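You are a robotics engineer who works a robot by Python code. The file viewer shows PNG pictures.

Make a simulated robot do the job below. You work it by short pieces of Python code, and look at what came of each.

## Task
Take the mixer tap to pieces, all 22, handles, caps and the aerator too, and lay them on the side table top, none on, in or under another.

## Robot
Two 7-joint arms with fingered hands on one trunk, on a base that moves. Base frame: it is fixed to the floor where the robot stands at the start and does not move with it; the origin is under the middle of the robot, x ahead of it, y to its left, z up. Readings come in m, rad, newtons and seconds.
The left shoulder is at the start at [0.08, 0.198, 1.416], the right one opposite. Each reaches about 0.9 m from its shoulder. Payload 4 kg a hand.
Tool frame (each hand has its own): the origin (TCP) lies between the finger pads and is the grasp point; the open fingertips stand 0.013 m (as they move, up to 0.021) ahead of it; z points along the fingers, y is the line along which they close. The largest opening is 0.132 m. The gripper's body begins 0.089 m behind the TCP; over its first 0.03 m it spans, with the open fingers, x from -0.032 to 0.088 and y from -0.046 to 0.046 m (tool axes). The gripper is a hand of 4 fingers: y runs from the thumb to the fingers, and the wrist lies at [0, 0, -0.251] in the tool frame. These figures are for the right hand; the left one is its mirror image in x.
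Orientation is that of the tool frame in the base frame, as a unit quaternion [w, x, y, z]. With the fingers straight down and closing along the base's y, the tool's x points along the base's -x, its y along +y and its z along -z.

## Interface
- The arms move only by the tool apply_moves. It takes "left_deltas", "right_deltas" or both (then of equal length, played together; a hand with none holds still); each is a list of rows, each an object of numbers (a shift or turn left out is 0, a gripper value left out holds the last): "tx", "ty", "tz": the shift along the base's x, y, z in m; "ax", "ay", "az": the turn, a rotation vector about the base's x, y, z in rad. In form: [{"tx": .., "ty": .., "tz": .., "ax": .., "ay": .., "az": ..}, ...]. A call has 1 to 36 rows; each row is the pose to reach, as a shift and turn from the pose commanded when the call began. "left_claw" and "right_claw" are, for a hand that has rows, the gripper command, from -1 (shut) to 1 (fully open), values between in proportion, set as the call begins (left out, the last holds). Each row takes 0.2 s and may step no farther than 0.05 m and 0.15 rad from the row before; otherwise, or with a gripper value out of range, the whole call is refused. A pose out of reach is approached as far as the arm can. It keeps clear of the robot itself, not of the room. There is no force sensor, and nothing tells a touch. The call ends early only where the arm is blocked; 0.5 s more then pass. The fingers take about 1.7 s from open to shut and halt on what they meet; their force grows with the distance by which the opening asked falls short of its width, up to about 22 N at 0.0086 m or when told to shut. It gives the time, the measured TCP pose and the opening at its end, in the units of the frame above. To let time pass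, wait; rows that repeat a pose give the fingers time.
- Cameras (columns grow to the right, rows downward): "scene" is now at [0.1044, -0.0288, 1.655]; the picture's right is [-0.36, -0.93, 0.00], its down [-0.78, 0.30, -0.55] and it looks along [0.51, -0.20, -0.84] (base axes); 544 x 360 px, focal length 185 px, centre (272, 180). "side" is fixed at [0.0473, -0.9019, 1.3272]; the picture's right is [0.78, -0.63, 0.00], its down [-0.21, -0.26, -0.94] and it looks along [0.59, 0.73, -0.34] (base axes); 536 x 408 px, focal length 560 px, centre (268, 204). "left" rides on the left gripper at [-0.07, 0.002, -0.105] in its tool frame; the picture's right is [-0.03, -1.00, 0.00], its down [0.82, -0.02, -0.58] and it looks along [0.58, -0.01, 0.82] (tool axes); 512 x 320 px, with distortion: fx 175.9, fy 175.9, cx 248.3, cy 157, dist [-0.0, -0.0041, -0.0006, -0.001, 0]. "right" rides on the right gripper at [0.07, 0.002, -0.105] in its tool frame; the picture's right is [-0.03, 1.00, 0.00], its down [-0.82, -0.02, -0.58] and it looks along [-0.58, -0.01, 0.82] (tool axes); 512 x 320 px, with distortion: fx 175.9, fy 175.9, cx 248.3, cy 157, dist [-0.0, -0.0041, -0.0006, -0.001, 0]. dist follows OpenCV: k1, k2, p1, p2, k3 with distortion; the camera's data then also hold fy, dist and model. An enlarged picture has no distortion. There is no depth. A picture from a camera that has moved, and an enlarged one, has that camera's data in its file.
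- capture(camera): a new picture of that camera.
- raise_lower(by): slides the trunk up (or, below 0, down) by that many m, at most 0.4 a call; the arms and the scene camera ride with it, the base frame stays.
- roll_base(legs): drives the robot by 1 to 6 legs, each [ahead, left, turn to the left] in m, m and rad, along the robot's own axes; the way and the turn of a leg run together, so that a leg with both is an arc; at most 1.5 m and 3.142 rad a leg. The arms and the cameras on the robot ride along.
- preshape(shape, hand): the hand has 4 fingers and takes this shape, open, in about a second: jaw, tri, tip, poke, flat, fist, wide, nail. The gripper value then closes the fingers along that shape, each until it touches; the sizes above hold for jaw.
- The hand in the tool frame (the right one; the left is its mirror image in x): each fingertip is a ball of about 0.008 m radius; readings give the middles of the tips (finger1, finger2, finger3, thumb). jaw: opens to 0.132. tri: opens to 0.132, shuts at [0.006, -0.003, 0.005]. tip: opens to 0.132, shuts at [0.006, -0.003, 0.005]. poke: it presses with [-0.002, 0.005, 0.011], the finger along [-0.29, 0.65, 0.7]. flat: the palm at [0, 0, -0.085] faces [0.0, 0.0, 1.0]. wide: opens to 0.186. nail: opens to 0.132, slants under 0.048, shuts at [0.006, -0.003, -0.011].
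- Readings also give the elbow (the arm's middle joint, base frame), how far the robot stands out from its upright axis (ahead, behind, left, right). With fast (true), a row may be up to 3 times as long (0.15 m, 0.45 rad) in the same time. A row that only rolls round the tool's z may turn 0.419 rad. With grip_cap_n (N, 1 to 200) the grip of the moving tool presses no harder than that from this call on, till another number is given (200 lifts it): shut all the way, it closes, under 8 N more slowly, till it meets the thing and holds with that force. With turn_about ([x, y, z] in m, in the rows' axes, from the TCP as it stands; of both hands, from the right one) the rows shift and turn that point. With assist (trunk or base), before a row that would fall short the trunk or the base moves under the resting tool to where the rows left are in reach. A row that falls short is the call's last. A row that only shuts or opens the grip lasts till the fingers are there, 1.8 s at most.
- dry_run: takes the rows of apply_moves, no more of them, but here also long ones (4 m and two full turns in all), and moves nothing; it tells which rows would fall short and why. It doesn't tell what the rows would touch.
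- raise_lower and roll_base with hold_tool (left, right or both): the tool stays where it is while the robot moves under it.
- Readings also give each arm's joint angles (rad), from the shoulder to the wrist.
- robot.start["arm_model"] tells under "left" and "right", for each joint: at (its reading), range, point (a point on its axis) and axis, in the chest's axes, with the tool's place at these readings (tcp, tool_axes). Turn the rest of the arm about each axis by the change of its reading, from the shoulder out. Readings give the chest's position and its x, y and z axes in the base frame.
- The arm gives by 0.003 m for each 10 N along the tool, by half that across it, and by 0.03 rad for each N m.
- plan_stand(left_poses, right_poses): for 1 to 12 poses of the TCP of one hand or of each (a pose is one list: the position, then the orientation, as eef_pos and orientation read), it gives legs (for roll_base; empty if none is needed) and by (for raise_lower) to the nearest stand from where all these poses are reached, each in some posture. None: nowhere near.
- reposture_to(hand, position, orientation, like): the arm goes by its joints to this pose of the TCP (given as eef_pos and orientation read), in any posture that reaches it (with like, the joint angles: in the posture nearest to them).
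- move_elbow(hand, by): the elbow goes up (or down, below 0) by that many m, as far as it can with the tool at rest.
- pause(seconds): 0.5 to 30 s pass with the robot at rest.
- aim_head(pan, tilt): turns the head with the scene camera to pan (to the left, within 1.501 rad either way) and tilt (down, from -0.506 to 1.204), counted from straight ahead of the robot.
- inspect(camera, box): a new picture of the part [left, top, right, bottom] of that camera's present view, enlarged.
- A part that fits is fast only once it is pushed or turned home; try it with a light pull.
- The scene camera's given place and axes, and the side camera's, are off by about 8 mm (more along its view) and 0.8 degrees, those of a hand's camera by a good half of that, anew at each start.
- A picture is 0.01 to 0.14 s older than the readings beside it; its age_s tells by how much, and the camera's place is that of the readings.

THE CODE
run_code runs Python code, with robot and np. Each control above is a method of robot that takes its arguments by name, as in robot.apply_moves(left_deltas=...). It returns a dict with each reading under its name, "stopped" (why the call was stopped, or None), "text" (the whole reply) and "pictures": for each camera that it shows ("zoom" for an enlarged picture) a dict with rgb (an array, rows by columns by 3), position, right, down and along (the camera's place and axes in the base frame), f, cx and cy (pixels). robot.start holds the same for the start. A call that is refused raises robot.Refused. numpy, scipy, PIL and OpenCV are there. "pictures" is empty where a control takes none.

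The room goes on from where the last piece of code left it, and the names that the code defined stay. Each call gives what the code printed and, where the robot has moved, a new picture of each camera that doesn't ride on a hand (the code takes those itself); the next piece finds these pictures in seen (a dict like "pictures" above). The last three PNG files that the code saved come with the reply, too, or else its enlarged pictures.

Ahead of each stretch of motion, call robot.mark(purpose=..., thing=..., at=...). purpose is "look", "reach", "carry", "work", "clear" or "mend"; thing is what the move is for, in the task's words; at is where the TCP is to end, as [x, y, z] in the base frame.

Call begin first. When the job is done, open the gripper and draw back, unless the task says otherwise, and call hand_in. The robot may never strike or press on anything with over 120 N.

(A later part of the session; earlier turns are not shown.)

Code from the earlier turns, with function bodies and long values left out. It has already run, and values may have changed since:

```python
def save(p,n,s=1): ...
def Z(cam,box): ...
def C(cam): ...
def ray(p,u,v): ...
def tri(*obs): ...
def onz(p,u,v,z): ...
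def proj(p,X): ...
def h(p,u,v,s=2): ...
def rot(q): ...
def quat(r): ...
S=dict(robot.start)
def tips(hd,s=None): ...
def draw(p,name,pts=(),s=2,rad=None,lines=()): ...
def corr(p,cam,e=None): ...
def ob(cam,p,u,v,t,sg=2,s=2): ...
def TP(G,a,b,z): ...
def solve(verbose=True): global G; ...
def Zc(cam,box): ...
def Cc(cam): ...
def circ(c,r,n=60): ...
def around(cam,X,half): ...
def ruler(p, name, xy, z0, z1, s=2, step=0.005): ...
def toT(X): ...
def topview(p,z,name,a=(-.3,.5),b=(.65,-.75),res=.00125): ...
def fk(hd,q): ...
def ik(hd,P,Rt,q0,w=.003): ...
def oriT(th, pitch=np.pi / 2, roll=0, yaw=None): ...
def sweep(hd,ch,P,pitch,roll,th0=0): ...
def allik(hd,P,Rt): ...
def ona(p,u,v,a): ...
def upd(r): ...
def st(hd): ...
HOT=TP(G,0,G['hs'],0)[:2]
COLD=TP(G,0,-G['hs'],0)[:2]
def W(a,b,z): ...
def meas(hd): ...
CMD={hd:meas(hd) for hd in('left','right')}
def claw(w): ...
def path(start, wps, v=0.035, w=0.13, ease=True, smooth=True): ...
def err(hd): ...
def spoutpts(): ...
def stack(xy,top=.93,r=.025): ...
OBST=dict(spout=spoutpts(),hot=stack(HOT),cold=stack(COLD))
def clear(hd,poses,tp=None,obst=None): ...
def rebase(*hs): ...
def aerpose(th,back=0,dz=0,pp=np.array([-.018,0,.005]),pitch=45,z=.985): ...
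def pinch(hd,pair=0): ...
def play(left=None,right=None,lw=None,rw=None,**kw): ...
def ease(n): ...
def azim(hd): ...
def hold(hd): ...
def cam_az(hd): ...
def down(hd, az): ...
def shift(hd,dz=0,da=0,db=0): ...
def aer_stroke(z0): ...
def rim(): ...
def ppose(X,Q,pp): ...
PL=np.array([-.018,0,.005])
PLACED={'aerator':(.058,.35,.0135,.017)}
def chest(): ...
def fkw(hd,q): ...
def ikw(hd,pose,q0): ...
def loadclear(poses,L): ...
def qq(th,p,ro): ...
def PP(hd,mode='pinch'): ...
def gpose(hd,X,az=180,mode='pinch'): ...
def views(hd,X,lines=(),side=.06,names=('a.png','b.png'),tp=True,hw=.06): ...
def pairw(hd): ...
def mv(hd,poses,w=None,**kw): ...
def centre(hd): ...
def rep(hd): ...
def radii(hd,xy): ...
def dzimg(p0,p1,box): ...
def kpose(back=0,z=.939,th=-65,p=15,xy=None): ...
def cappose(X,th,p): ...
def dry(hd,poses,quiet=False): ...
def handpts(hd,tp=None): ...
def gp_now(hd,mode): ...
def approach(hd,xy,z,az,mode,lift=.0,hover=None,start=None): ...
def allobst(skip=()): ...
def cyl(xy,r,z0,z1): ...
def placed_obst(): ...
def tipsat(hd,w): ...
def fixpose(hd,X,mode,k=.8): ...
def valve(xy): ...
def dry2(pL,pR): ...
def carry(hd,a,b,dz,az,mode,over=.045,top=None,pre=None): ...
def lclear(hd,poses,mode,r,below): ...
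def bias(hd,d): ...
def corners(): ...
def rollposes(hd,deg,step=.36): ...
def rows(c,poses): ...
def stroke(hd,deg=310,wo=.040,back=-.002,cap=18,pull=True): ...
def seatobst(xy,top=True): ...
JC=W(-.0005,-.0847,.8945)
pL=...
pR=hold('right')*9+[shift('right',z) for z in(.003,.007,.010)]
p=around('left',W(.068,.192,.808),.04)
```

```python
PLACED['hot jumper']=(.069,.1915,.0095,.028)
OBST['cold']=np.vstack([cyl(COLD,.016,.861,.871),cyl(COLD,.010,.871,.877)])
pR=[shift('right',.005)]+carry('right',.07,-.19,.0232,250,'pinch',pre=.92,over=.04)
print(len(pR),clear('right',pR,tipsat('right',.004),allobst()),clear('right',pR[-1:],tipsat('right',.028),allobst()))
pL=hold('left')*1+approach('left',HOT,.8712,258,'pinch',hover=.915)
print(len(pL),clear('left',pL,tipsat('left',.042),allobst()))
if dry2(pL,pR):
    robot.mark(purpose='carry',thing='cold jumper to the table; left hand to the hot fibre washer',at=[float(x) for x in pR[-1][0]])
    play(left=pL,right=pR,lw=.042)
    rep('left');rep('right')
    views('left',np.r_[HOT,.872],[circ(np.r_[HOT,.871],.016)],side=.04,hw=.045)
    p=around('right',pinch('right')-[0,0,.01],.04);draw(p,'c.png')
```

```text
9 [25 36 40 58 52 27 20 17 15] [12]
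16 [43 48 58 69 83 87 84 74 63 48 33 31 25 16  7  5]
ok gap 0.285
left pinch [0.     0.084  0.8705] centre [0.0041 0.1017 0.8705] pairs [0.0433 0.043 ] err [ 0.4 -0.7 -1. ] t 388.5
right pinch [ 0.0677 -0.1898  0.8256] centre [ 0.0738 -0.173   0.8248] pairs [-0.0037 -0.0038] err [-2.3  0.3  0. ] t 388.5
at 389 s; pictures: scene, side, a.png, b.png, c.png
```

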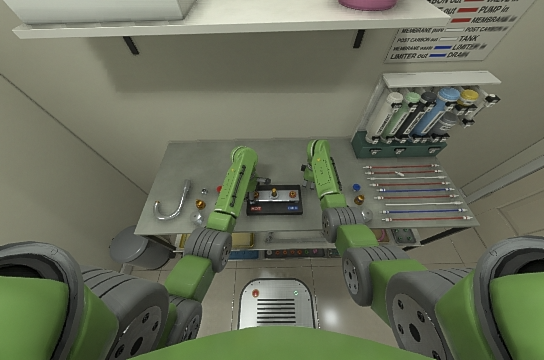

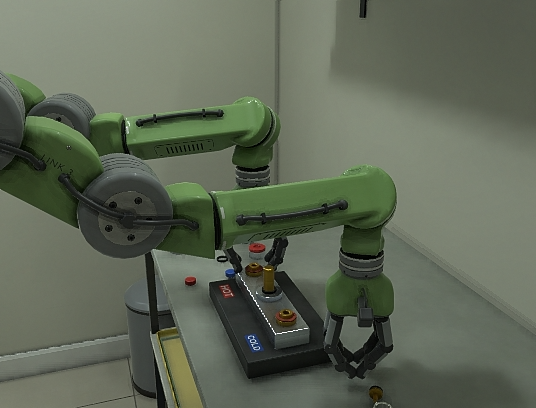

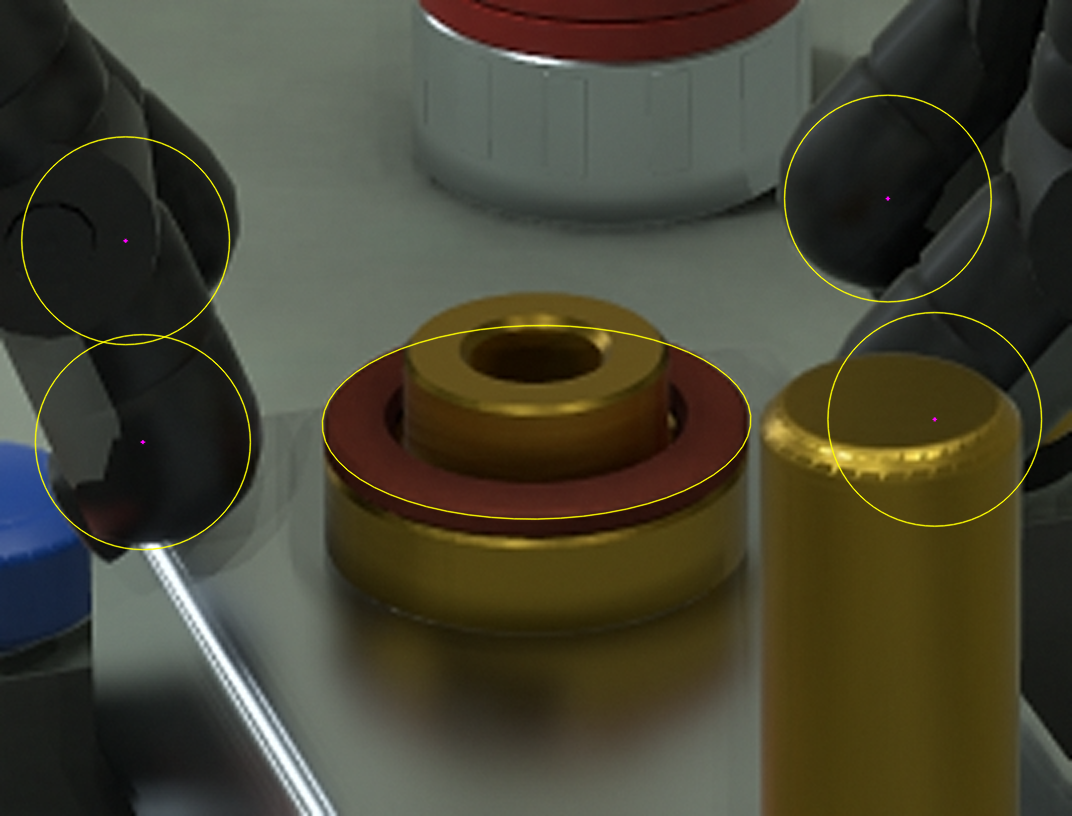

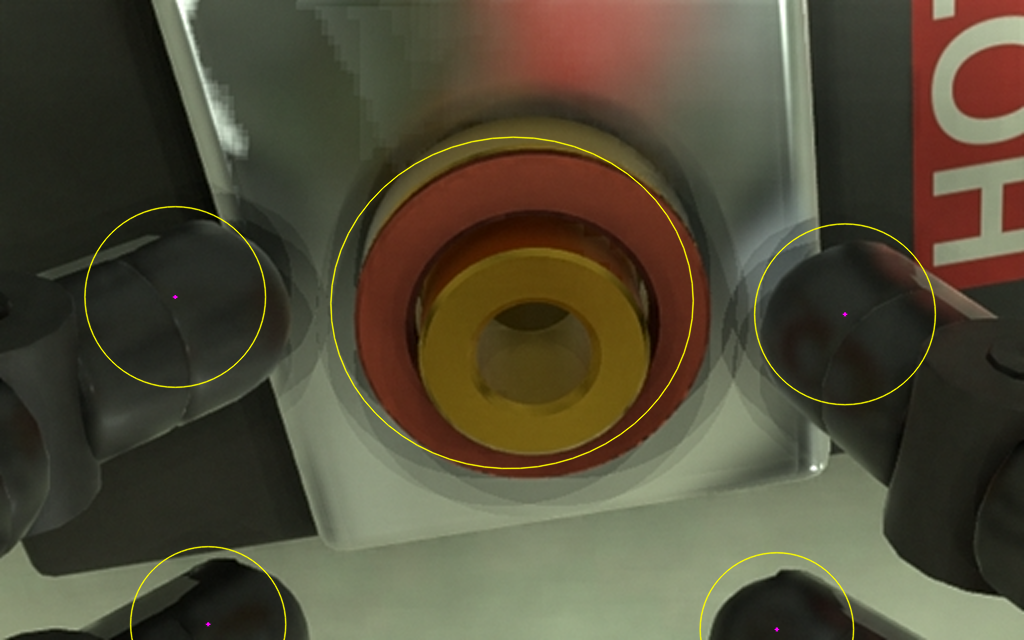

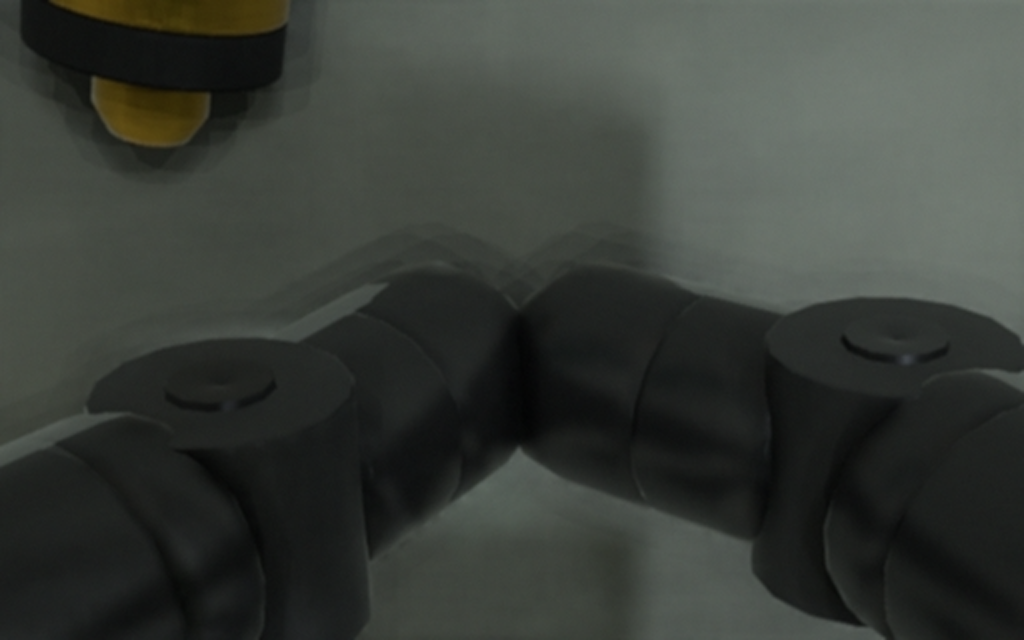

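```python
p=around('side',W(.075,-.235,.81),.05);draw(p,'a.png')
p=Cc('right');draw(p,'b.png')
p=around('scene',W(.07,-.26,.81),.1);draw(p,'c.png')
```

```text
at 389 s; pictures: a.png, b.png, c.png
```

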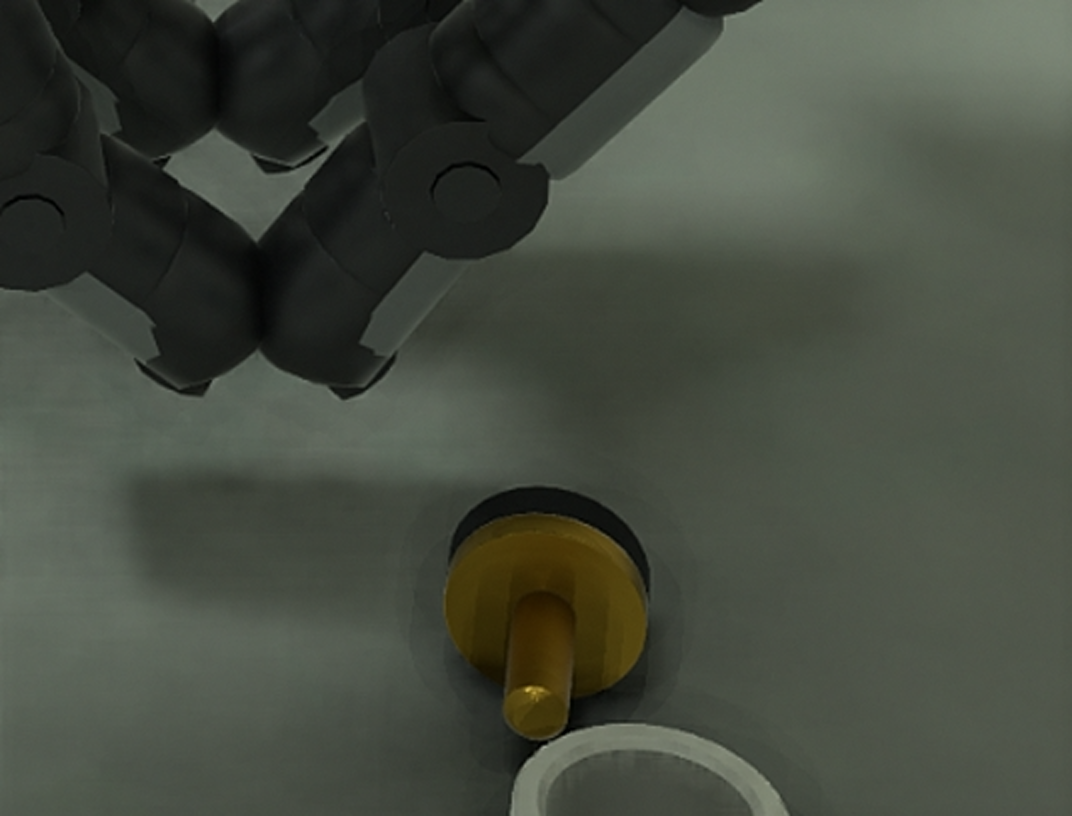

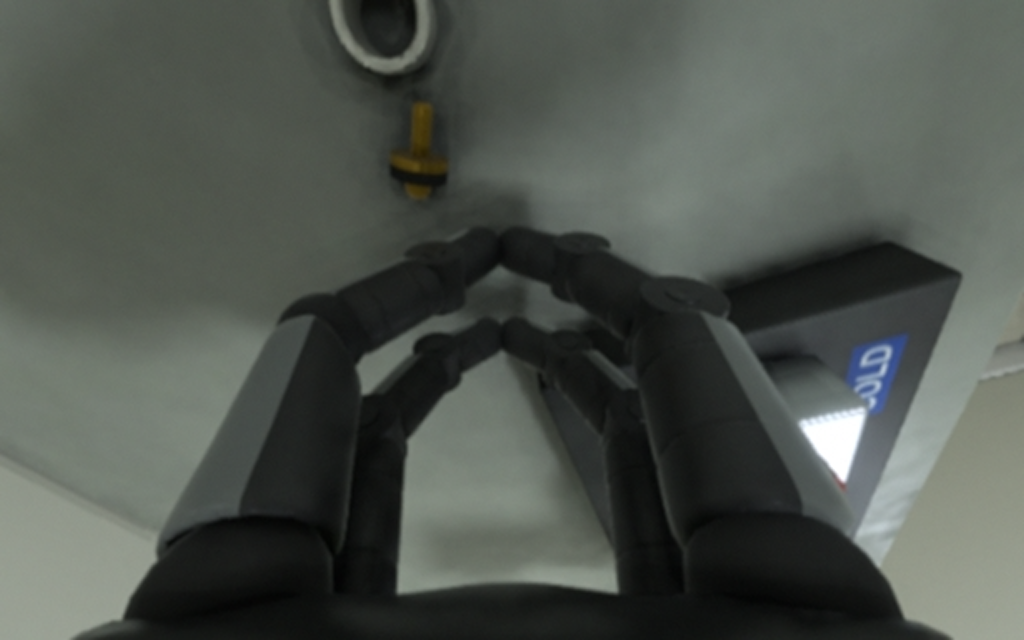

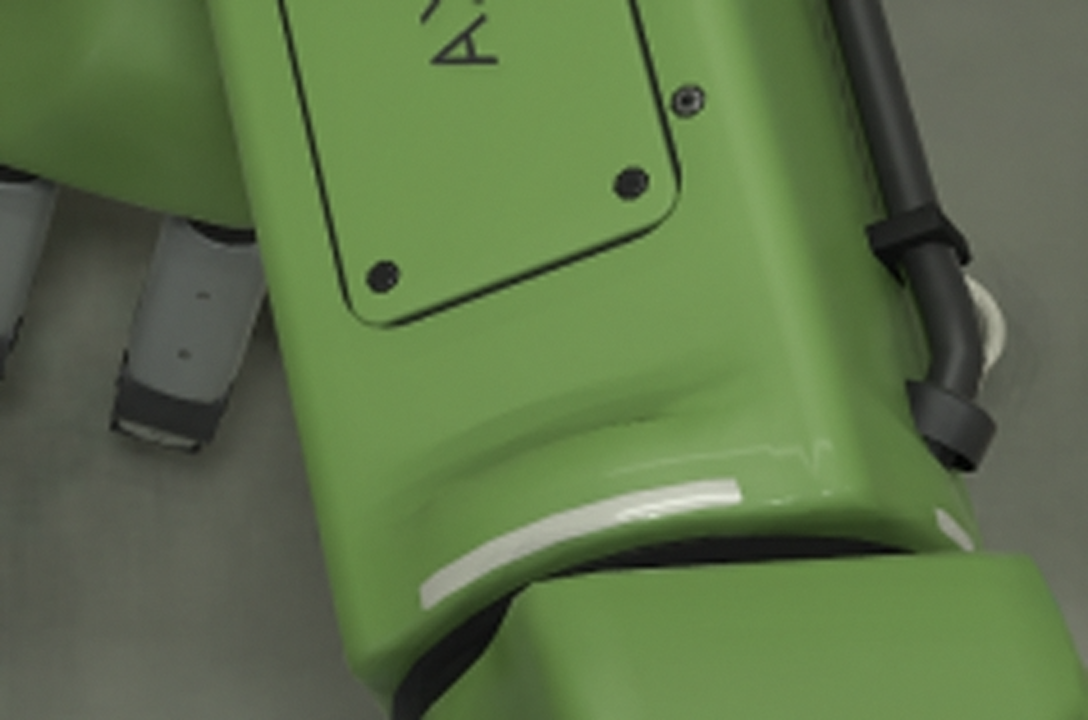

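```python
pr=around('right',W(.078,-.235,.81),.04);draw(pr,'a.png')
ps=around('side',W(.075,-.24,.81),.04);draw(ps,'b.png')
```

```text
at 389 s; pictures: a.png, b.png
```

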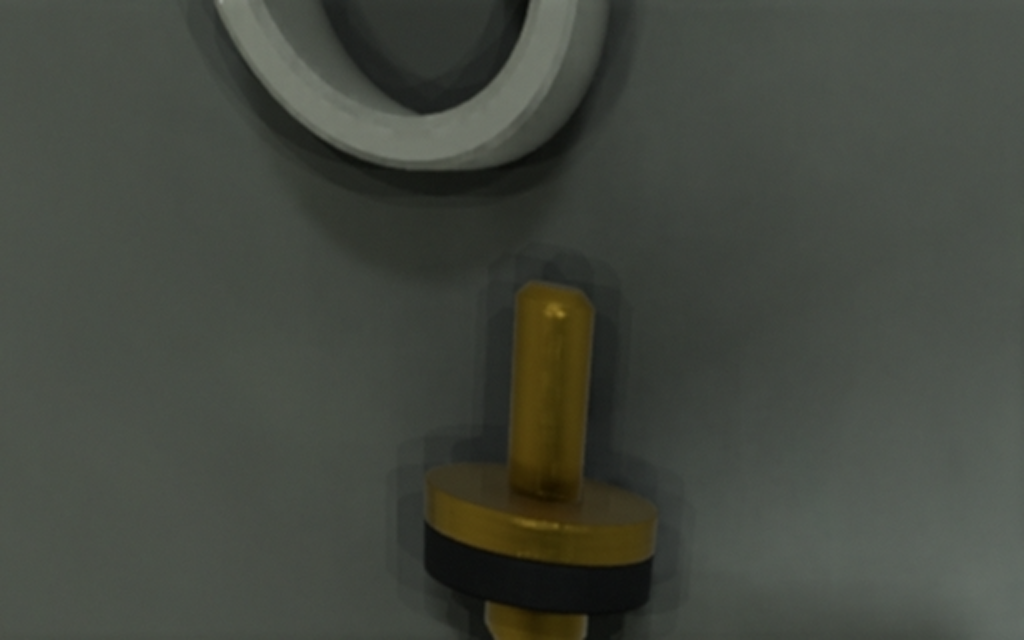

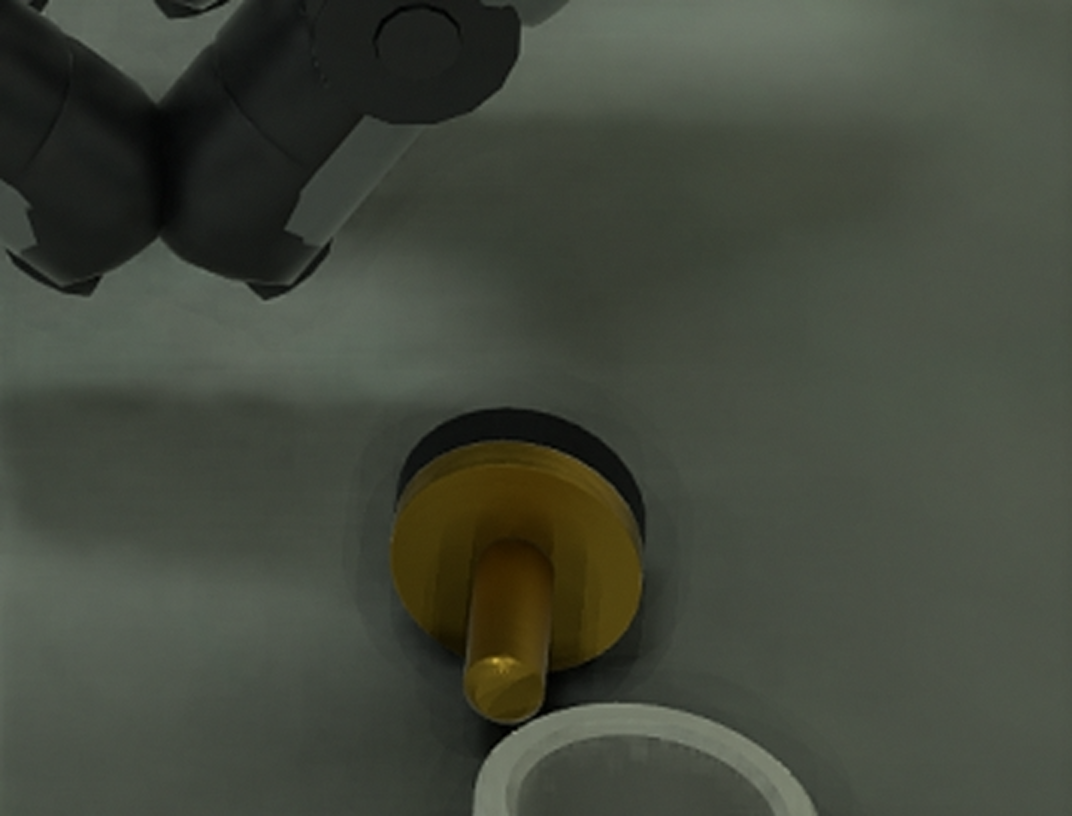

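```python
PLACED['cold jumper']=(.076,-.222,.014,.019)
robot.mark(purpose='reach',thing='hot fibre washer',at=[float(x) for x in CMD['left'][0]])
bias('left',[0,0,.0001])
pR=path(CMD['right'],[shift('right',.04),gpose('right',W(.03,-.20,.93),250,'pinch')],v=.02)
pL=hold('left')*8+[shift('left',z) for z in(.002,.005,.009)]
if dry2(pL,pR): play(left=pL,right=pR,lw=.0285,rw=.042,grip_cap_n=4)
rep('left')
views('left',np.r_[HOT,.876],[],side=.04,hw=.045,tp=False);None
```

```text
ok gap 0.285
left pinch [-0.0014  0.0839  0.879 ] centre [0.0028 0.1018 0.8791] pairs [0.0283 0.0267] err [-0.8 -0.3 -1.4] t 392.0
at 392 s; pictures: scene, side, a.png, b.png
```

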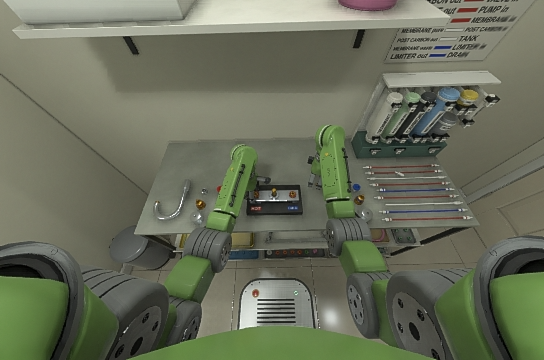

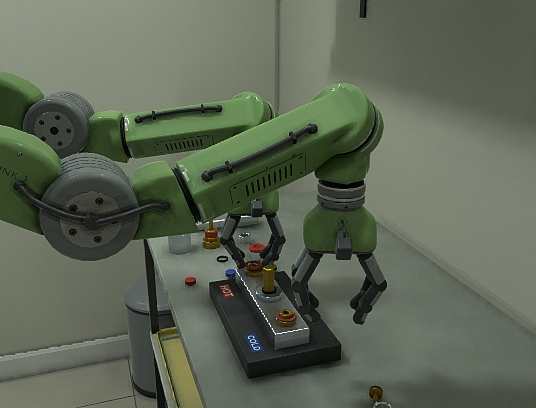

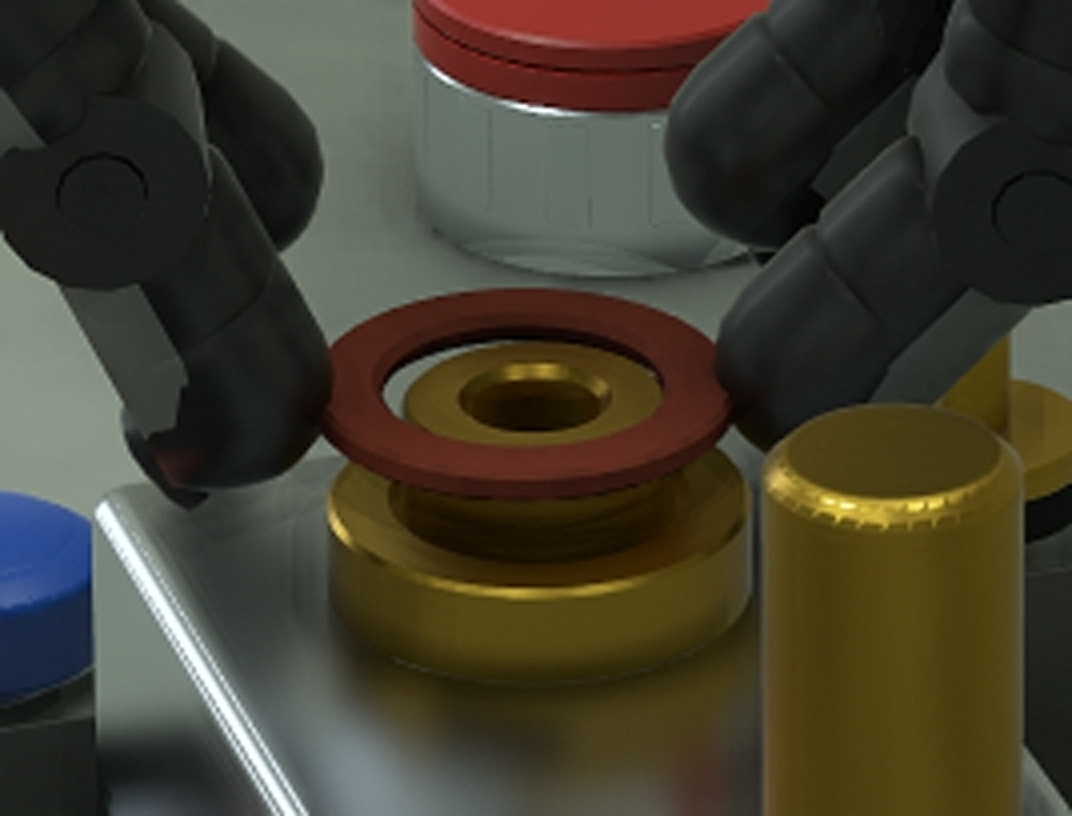

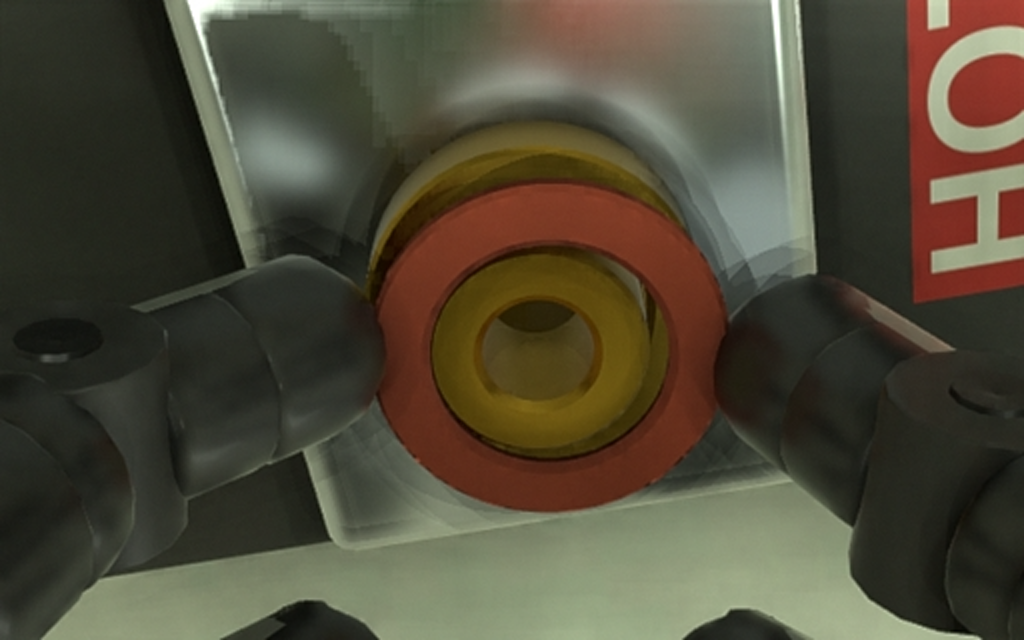

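```python
pL=[shift('left',.004)]+carry('left',-.10,.262,.0108,258,'pinch',pre=.895,over=.035)
print(len(pL),clear('left',pL,tipsat('left',.029),allobst()),clear('left',pL[-1:],tipsat('left',.042),allobst()))
pR=hold('right')*3+approach('right',W(-.0002,-.0847,0)[:2],.8712,255,'pinch',hover=.905)
print(len(pR),clear('right',pR,tipsat('right',.042),allobst()))
if dry2(pL,pR):
    robot.mark(purpose='carry',thing='hot fibre washer to the table; right hand to the cold fibre washer',at=[float(x) for x in pL[-1][0]])
    play(left=pL,right=pR)
    rep('left');rep('right')
    views('right',np.r_[COLD,.872],[circ(np.r_[COLD,.871],.016)],side=.04,hw=.045)
    p=around('left',pinch('left'),.05);draw(p,'c.png')
```

```text
11 [ 8 16 28 47 72 66 47 28 17  8  3] [3]
11 [76 76 76 59 34 22 22 23 17  7  2]
ok gap 0.287
left pinch [-0.1001  0.2632  0.8092] centre [-0.0961  0.2805  0.8099] pairs [0.0283 0.0267] err [ 0.3  0.8 -1.6] t 394.7
right pinch [-0.0037 -0.086   0.871 ] centre [ 0.0013 -0.0685  0.8715] pairs [0.0421 0.0417] err [-3.1 -0.9  0.3] t 394.7
at 395 s; pictures: scene, side, a.png, b.png, c.png
```

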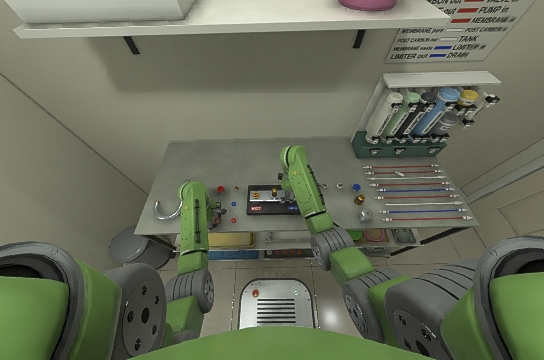

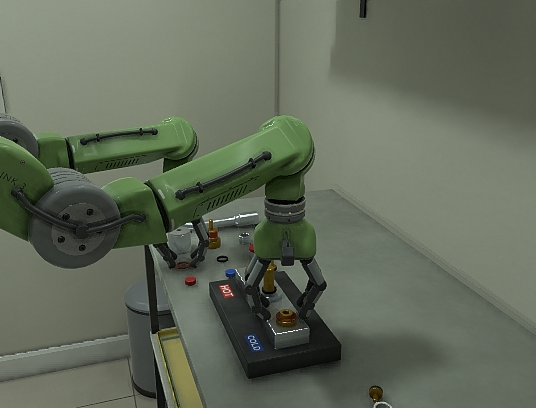

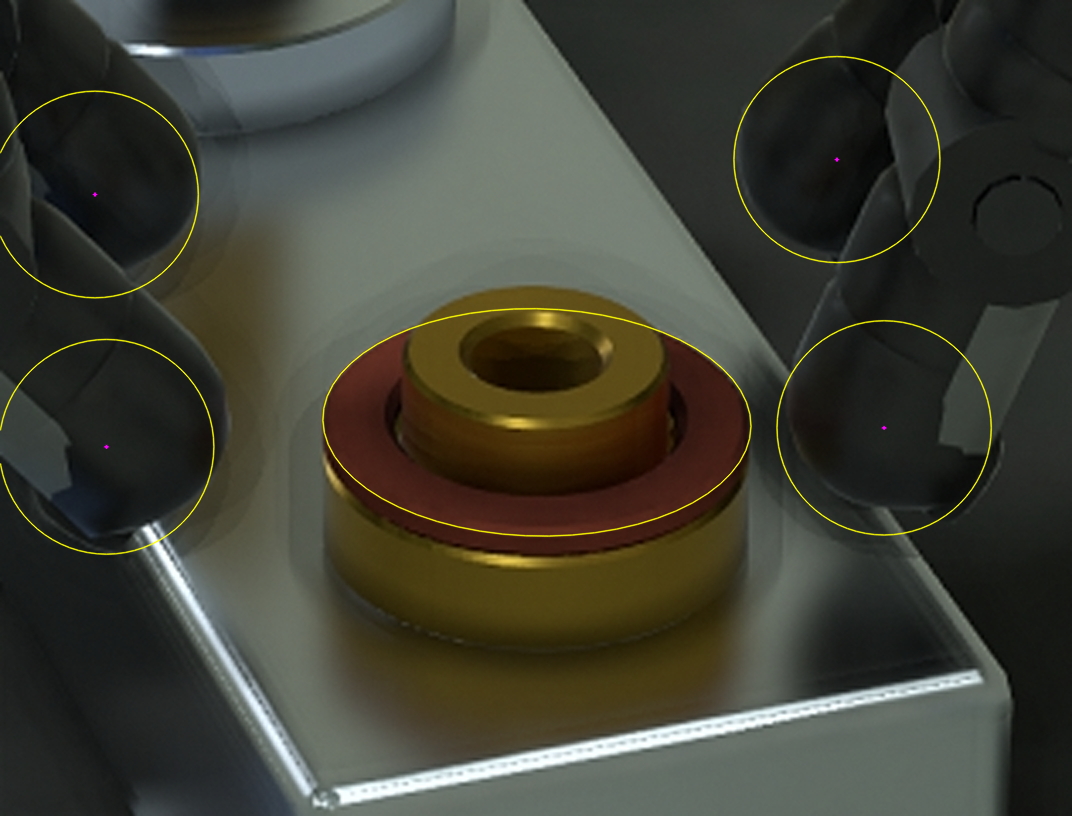

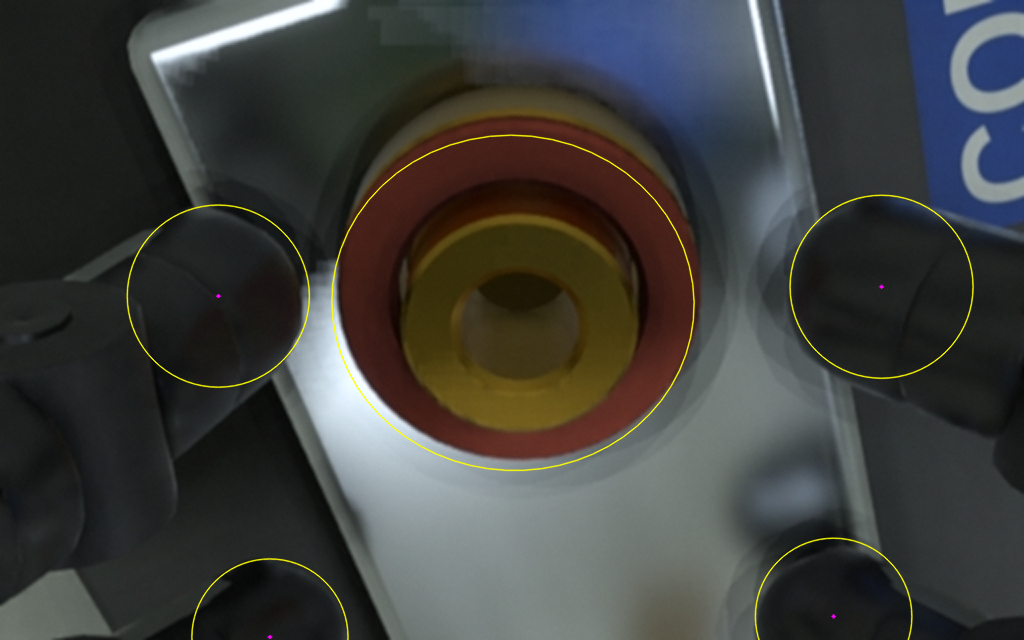

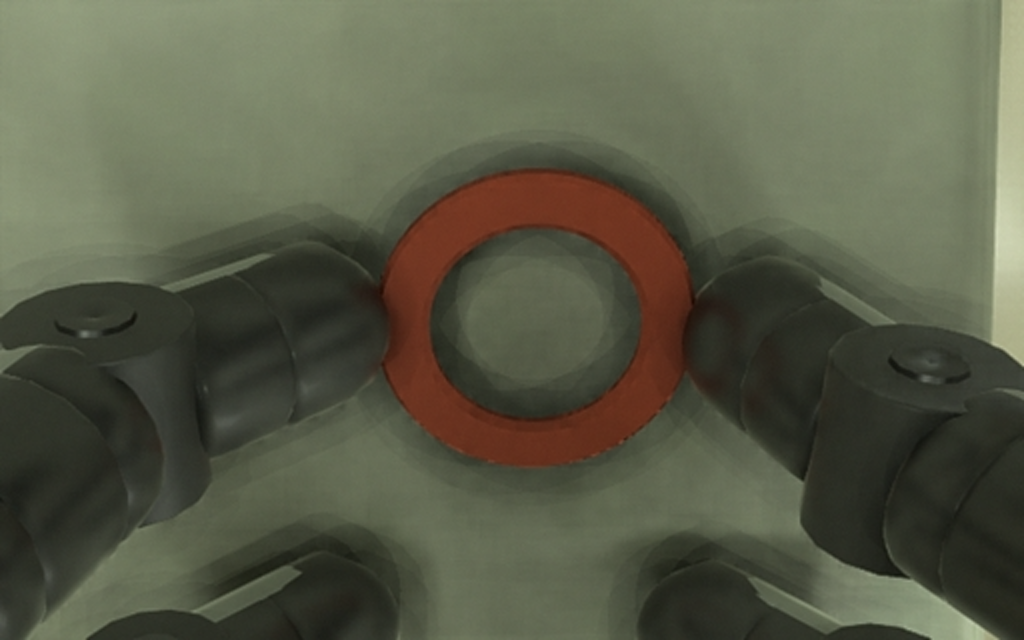

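```python
PLACED['hot washer']=(-.10,.263,.016,.002)
robot.mark(purpose='reach',thing='cold fibre washer (left hand lets go of the hot washer)',at=[float(x) for x in CMD['right'][0]])
play(left=hold('left')*2,right=[shift('right',-.0008,.0022,-.0008)]*2,lw=.042)
rep('right')
pL=path(CMD['left'],[shift('left',.04),gpose('left',W(-.06,.225,.905),258,'pinch'),gpose('left',W(-.03,.20,.92),258,'pinch')],v=.018)
print(clear('left',pL,tipsat('left',.042),allobst()))
pR=hold('right')*8+[shift('right',z) for z in(.002,.005,.009)]
if dry2(pL,pR): play(left=pL,right=pR,rw=.0285,grip_cap_n=4)
rep('right')
views('right',np.r_[COLD,.876],[],side=.04,hw=.045,tp=False)
p=around('scene',np.r_[HOT,.87],.04);draw(p,'c.png')
```

```text
right pinch [-0.0003 -0.086   0.8714] centre [ 0.0048 -0.0685  0.8719] pairs [0.0421 0.0417] err [-1.8 -0.1  1.5] t 395.5
[14 27 30 39 51 65 79 92 97 96]
ok gap 0.288
right pinch [-0.0007 -0.0861  0.88  ] centre [ 0.0037 -0.0684  0.8803] pairs [0.03   0.0276] err [-3.   0.1  0.8] t 398.2
at 398 s; pictures: scene, side, a.png, b.png, c.png
```

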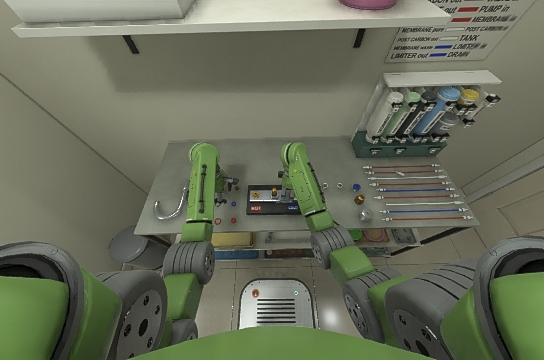

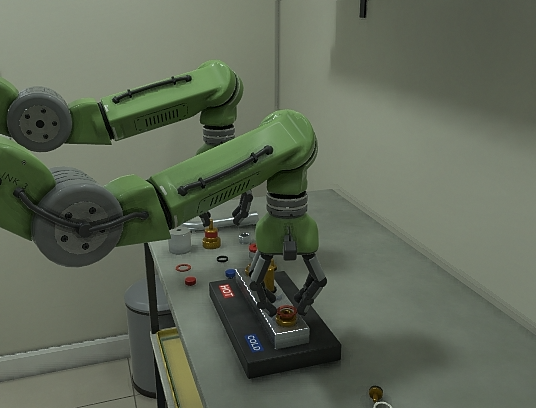

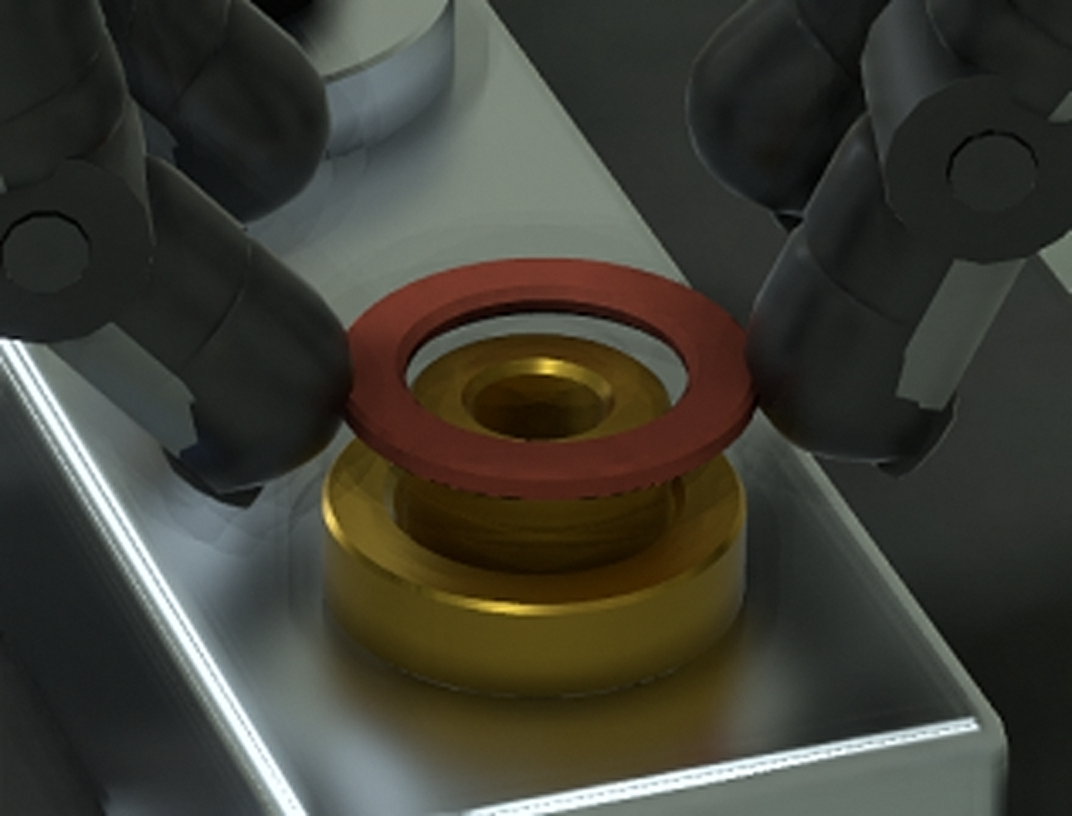

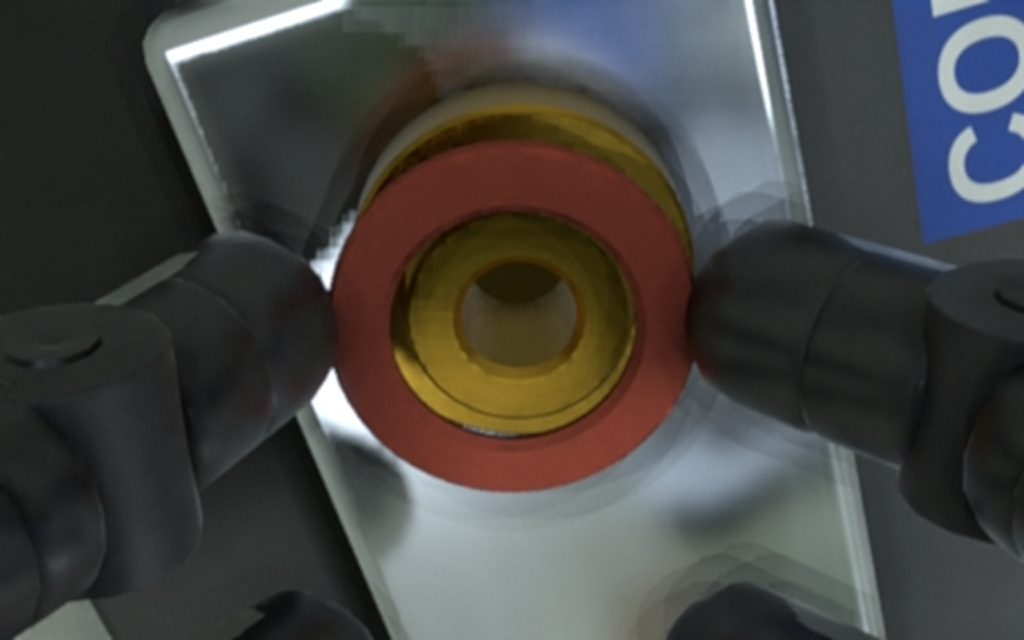

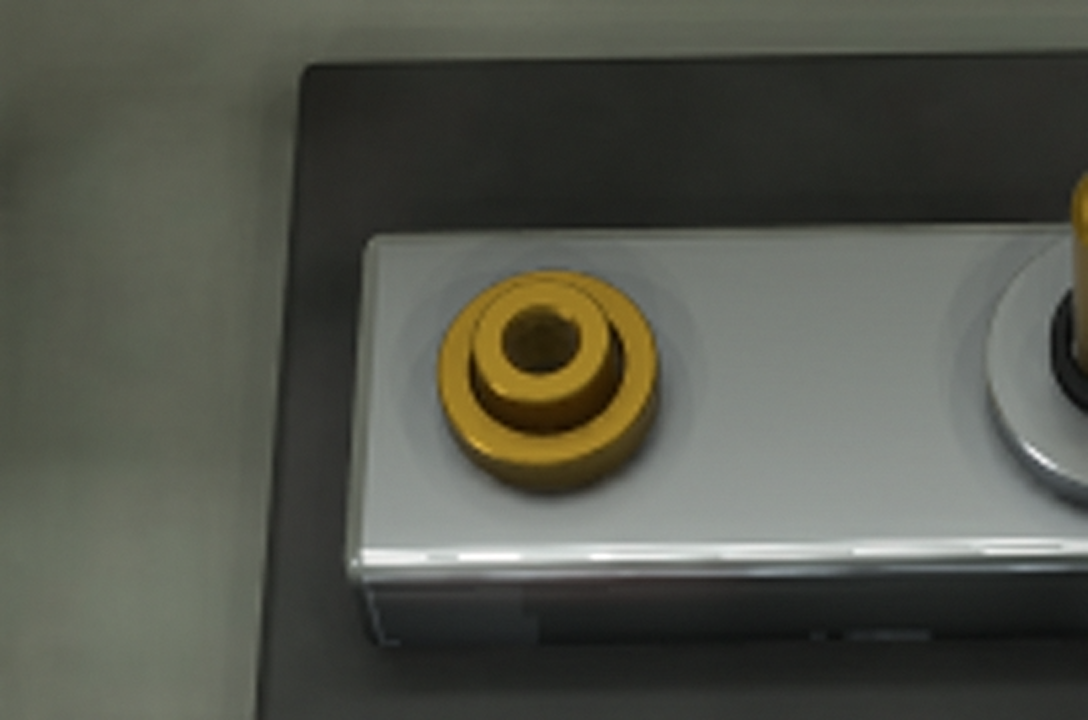

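```python
pR=[shift('right',.004)]+carry('right',-.085,-.315,.0108,255,'pinch',pre=.895,over=.035)
print(len(pR),clear('right',pR,tipsat('right',.029),allobst()),clear('right',pR[-1:],tipsat('right',.042),allobst()))
pL=hold('left')*3+path(CMD['left'],[gpose('left',np.r_[HOT,.905],258,'pinch')],v=.025)
print(len(pL),clear('left',pL,tipsat('left',.042),allobst()))
if dry2(pL,pR):
    robot.mark(purpose='carry',thing='cold fibre washer to the table; left hand over the hot seat',at=[float(x) for x in pR[-1][0]])
    play(left=pL,right=pR)
    rep('left');rep('right')
    p=around('right',pinch('right'),.05);draw(p,'c.png')
    p=around('left',np.r_[HOT,.872],.03);draw(p,'b.png')
```

```text
12 [ 6 15 11 23 45 61 57 49 30 17  8  3] [3]
9 [96 96 96 84 66 48 33 27 27]
ok gap 0.288
left pinch [0.0022 0.0843 0.9018] centre [0.0061 0.1021 0.9024] pairs [0.0409 0.0414] err [ 2.4  0.  -1.9] t 401.9
right pinch [-0.0875 -0.3137  0.8111] centre [-0.0828 -0.2963  0.8116] pairs [0.0284 0.0276] err [-2.2  1.3 -0. ] t 401.9
at 402 s; pictures: scene, side, c.png, b.png
```

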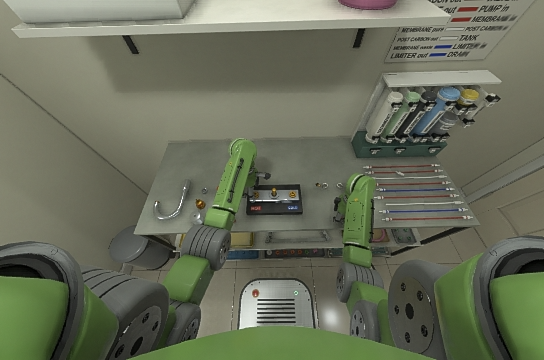

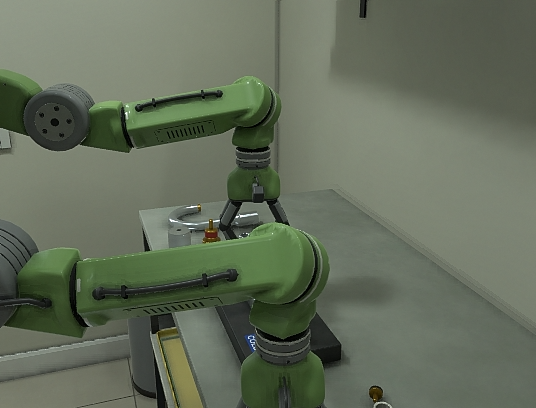

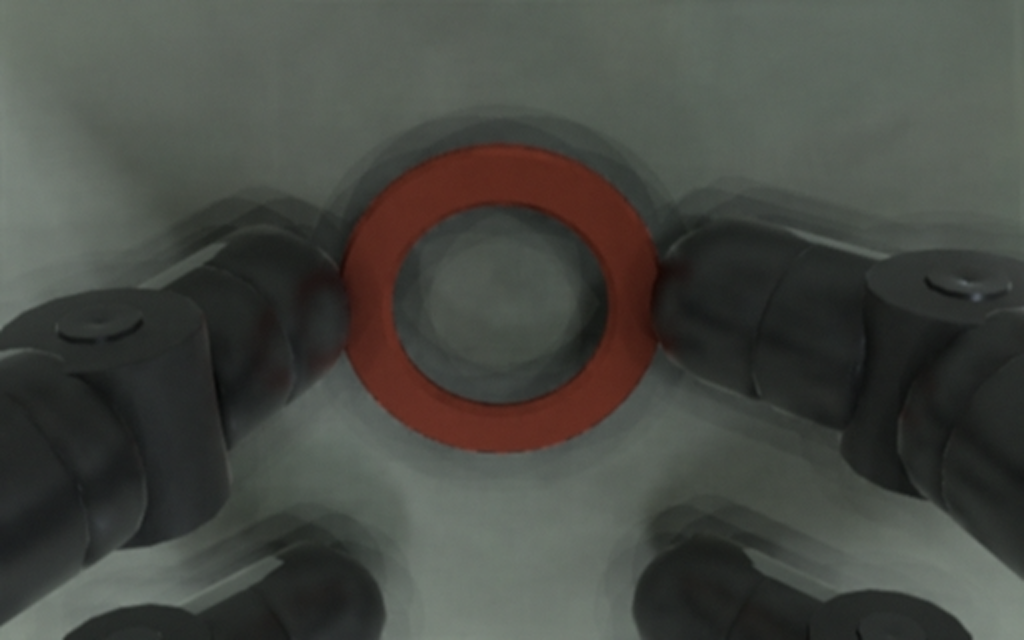

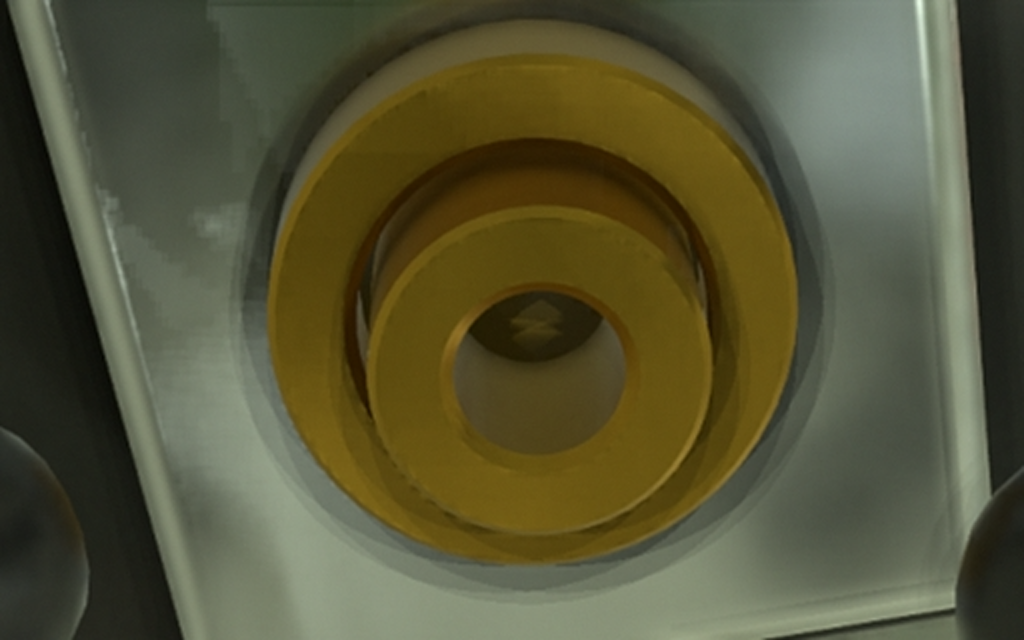

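```python
PLACED['cold washer']=(-.0875,-.314,.016,.002)
robot.mark(purpose='clear',thing='cold fibre washer',at=[float(x) for x in W(-.02,-.22,.94)])
mv('right',hold('right')*2,.042)
pR=path(CMD['right'],[shift('right',.04),gpose('right',W(-.05,-.27,.915),255,'pinch'),gpose('right',W(-.02,-.23,.94),255,'pinch')],v=.024)
print(clear('right',pR,tipsat('right',.042),allobst()))
if dry2(hold('left'),pR): mv('right',pR)
robot.mark(purpose='reach',thing='hot seat',at=[float(x) for x in gpose('left',np.r_[HOT,.877],258,'pinch')[0]])
r=upd(robot.preshape(shape='nail',hand='left'));print(np.array(S['left_fingertips']),S['left_gripper_width'])
mv('left',[shift('left',-.003)],.032)
print(np.array(S['left_fingertips']),S['left_gripper_width']);rep('left')
views('left',np.r_[HOT,.895],[],side=.06,hw=.06);None
```

```text
[ 16  37  58  75  91 107 118 110 106]
ok gap 0.315
[[-0.0176  0.0734  0.0047]
 [ 0.0183  0.0726  0.0062]
 [ 0.0191 -0.0727  0.0062]
 [-0.018  -0.0721  0.0066]] 0.1241
[[-0.0184  0.0556  0.0053]
 [ 0.018   0.0557  0.0062]
 [ 0.0178 -0.0556  0.0062]
 [-0.0173 -0.0579  0.0062]] 0.1055
left pinch [0.0004 0.0847 0.9007] centre [0.0047 0.102  0.9005] pairs [0.0975 0.0953] err [ 1.5 -0.4 -0.5] t 406.9
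at 408 s; pictures: scene, side, a.png, b.png
```

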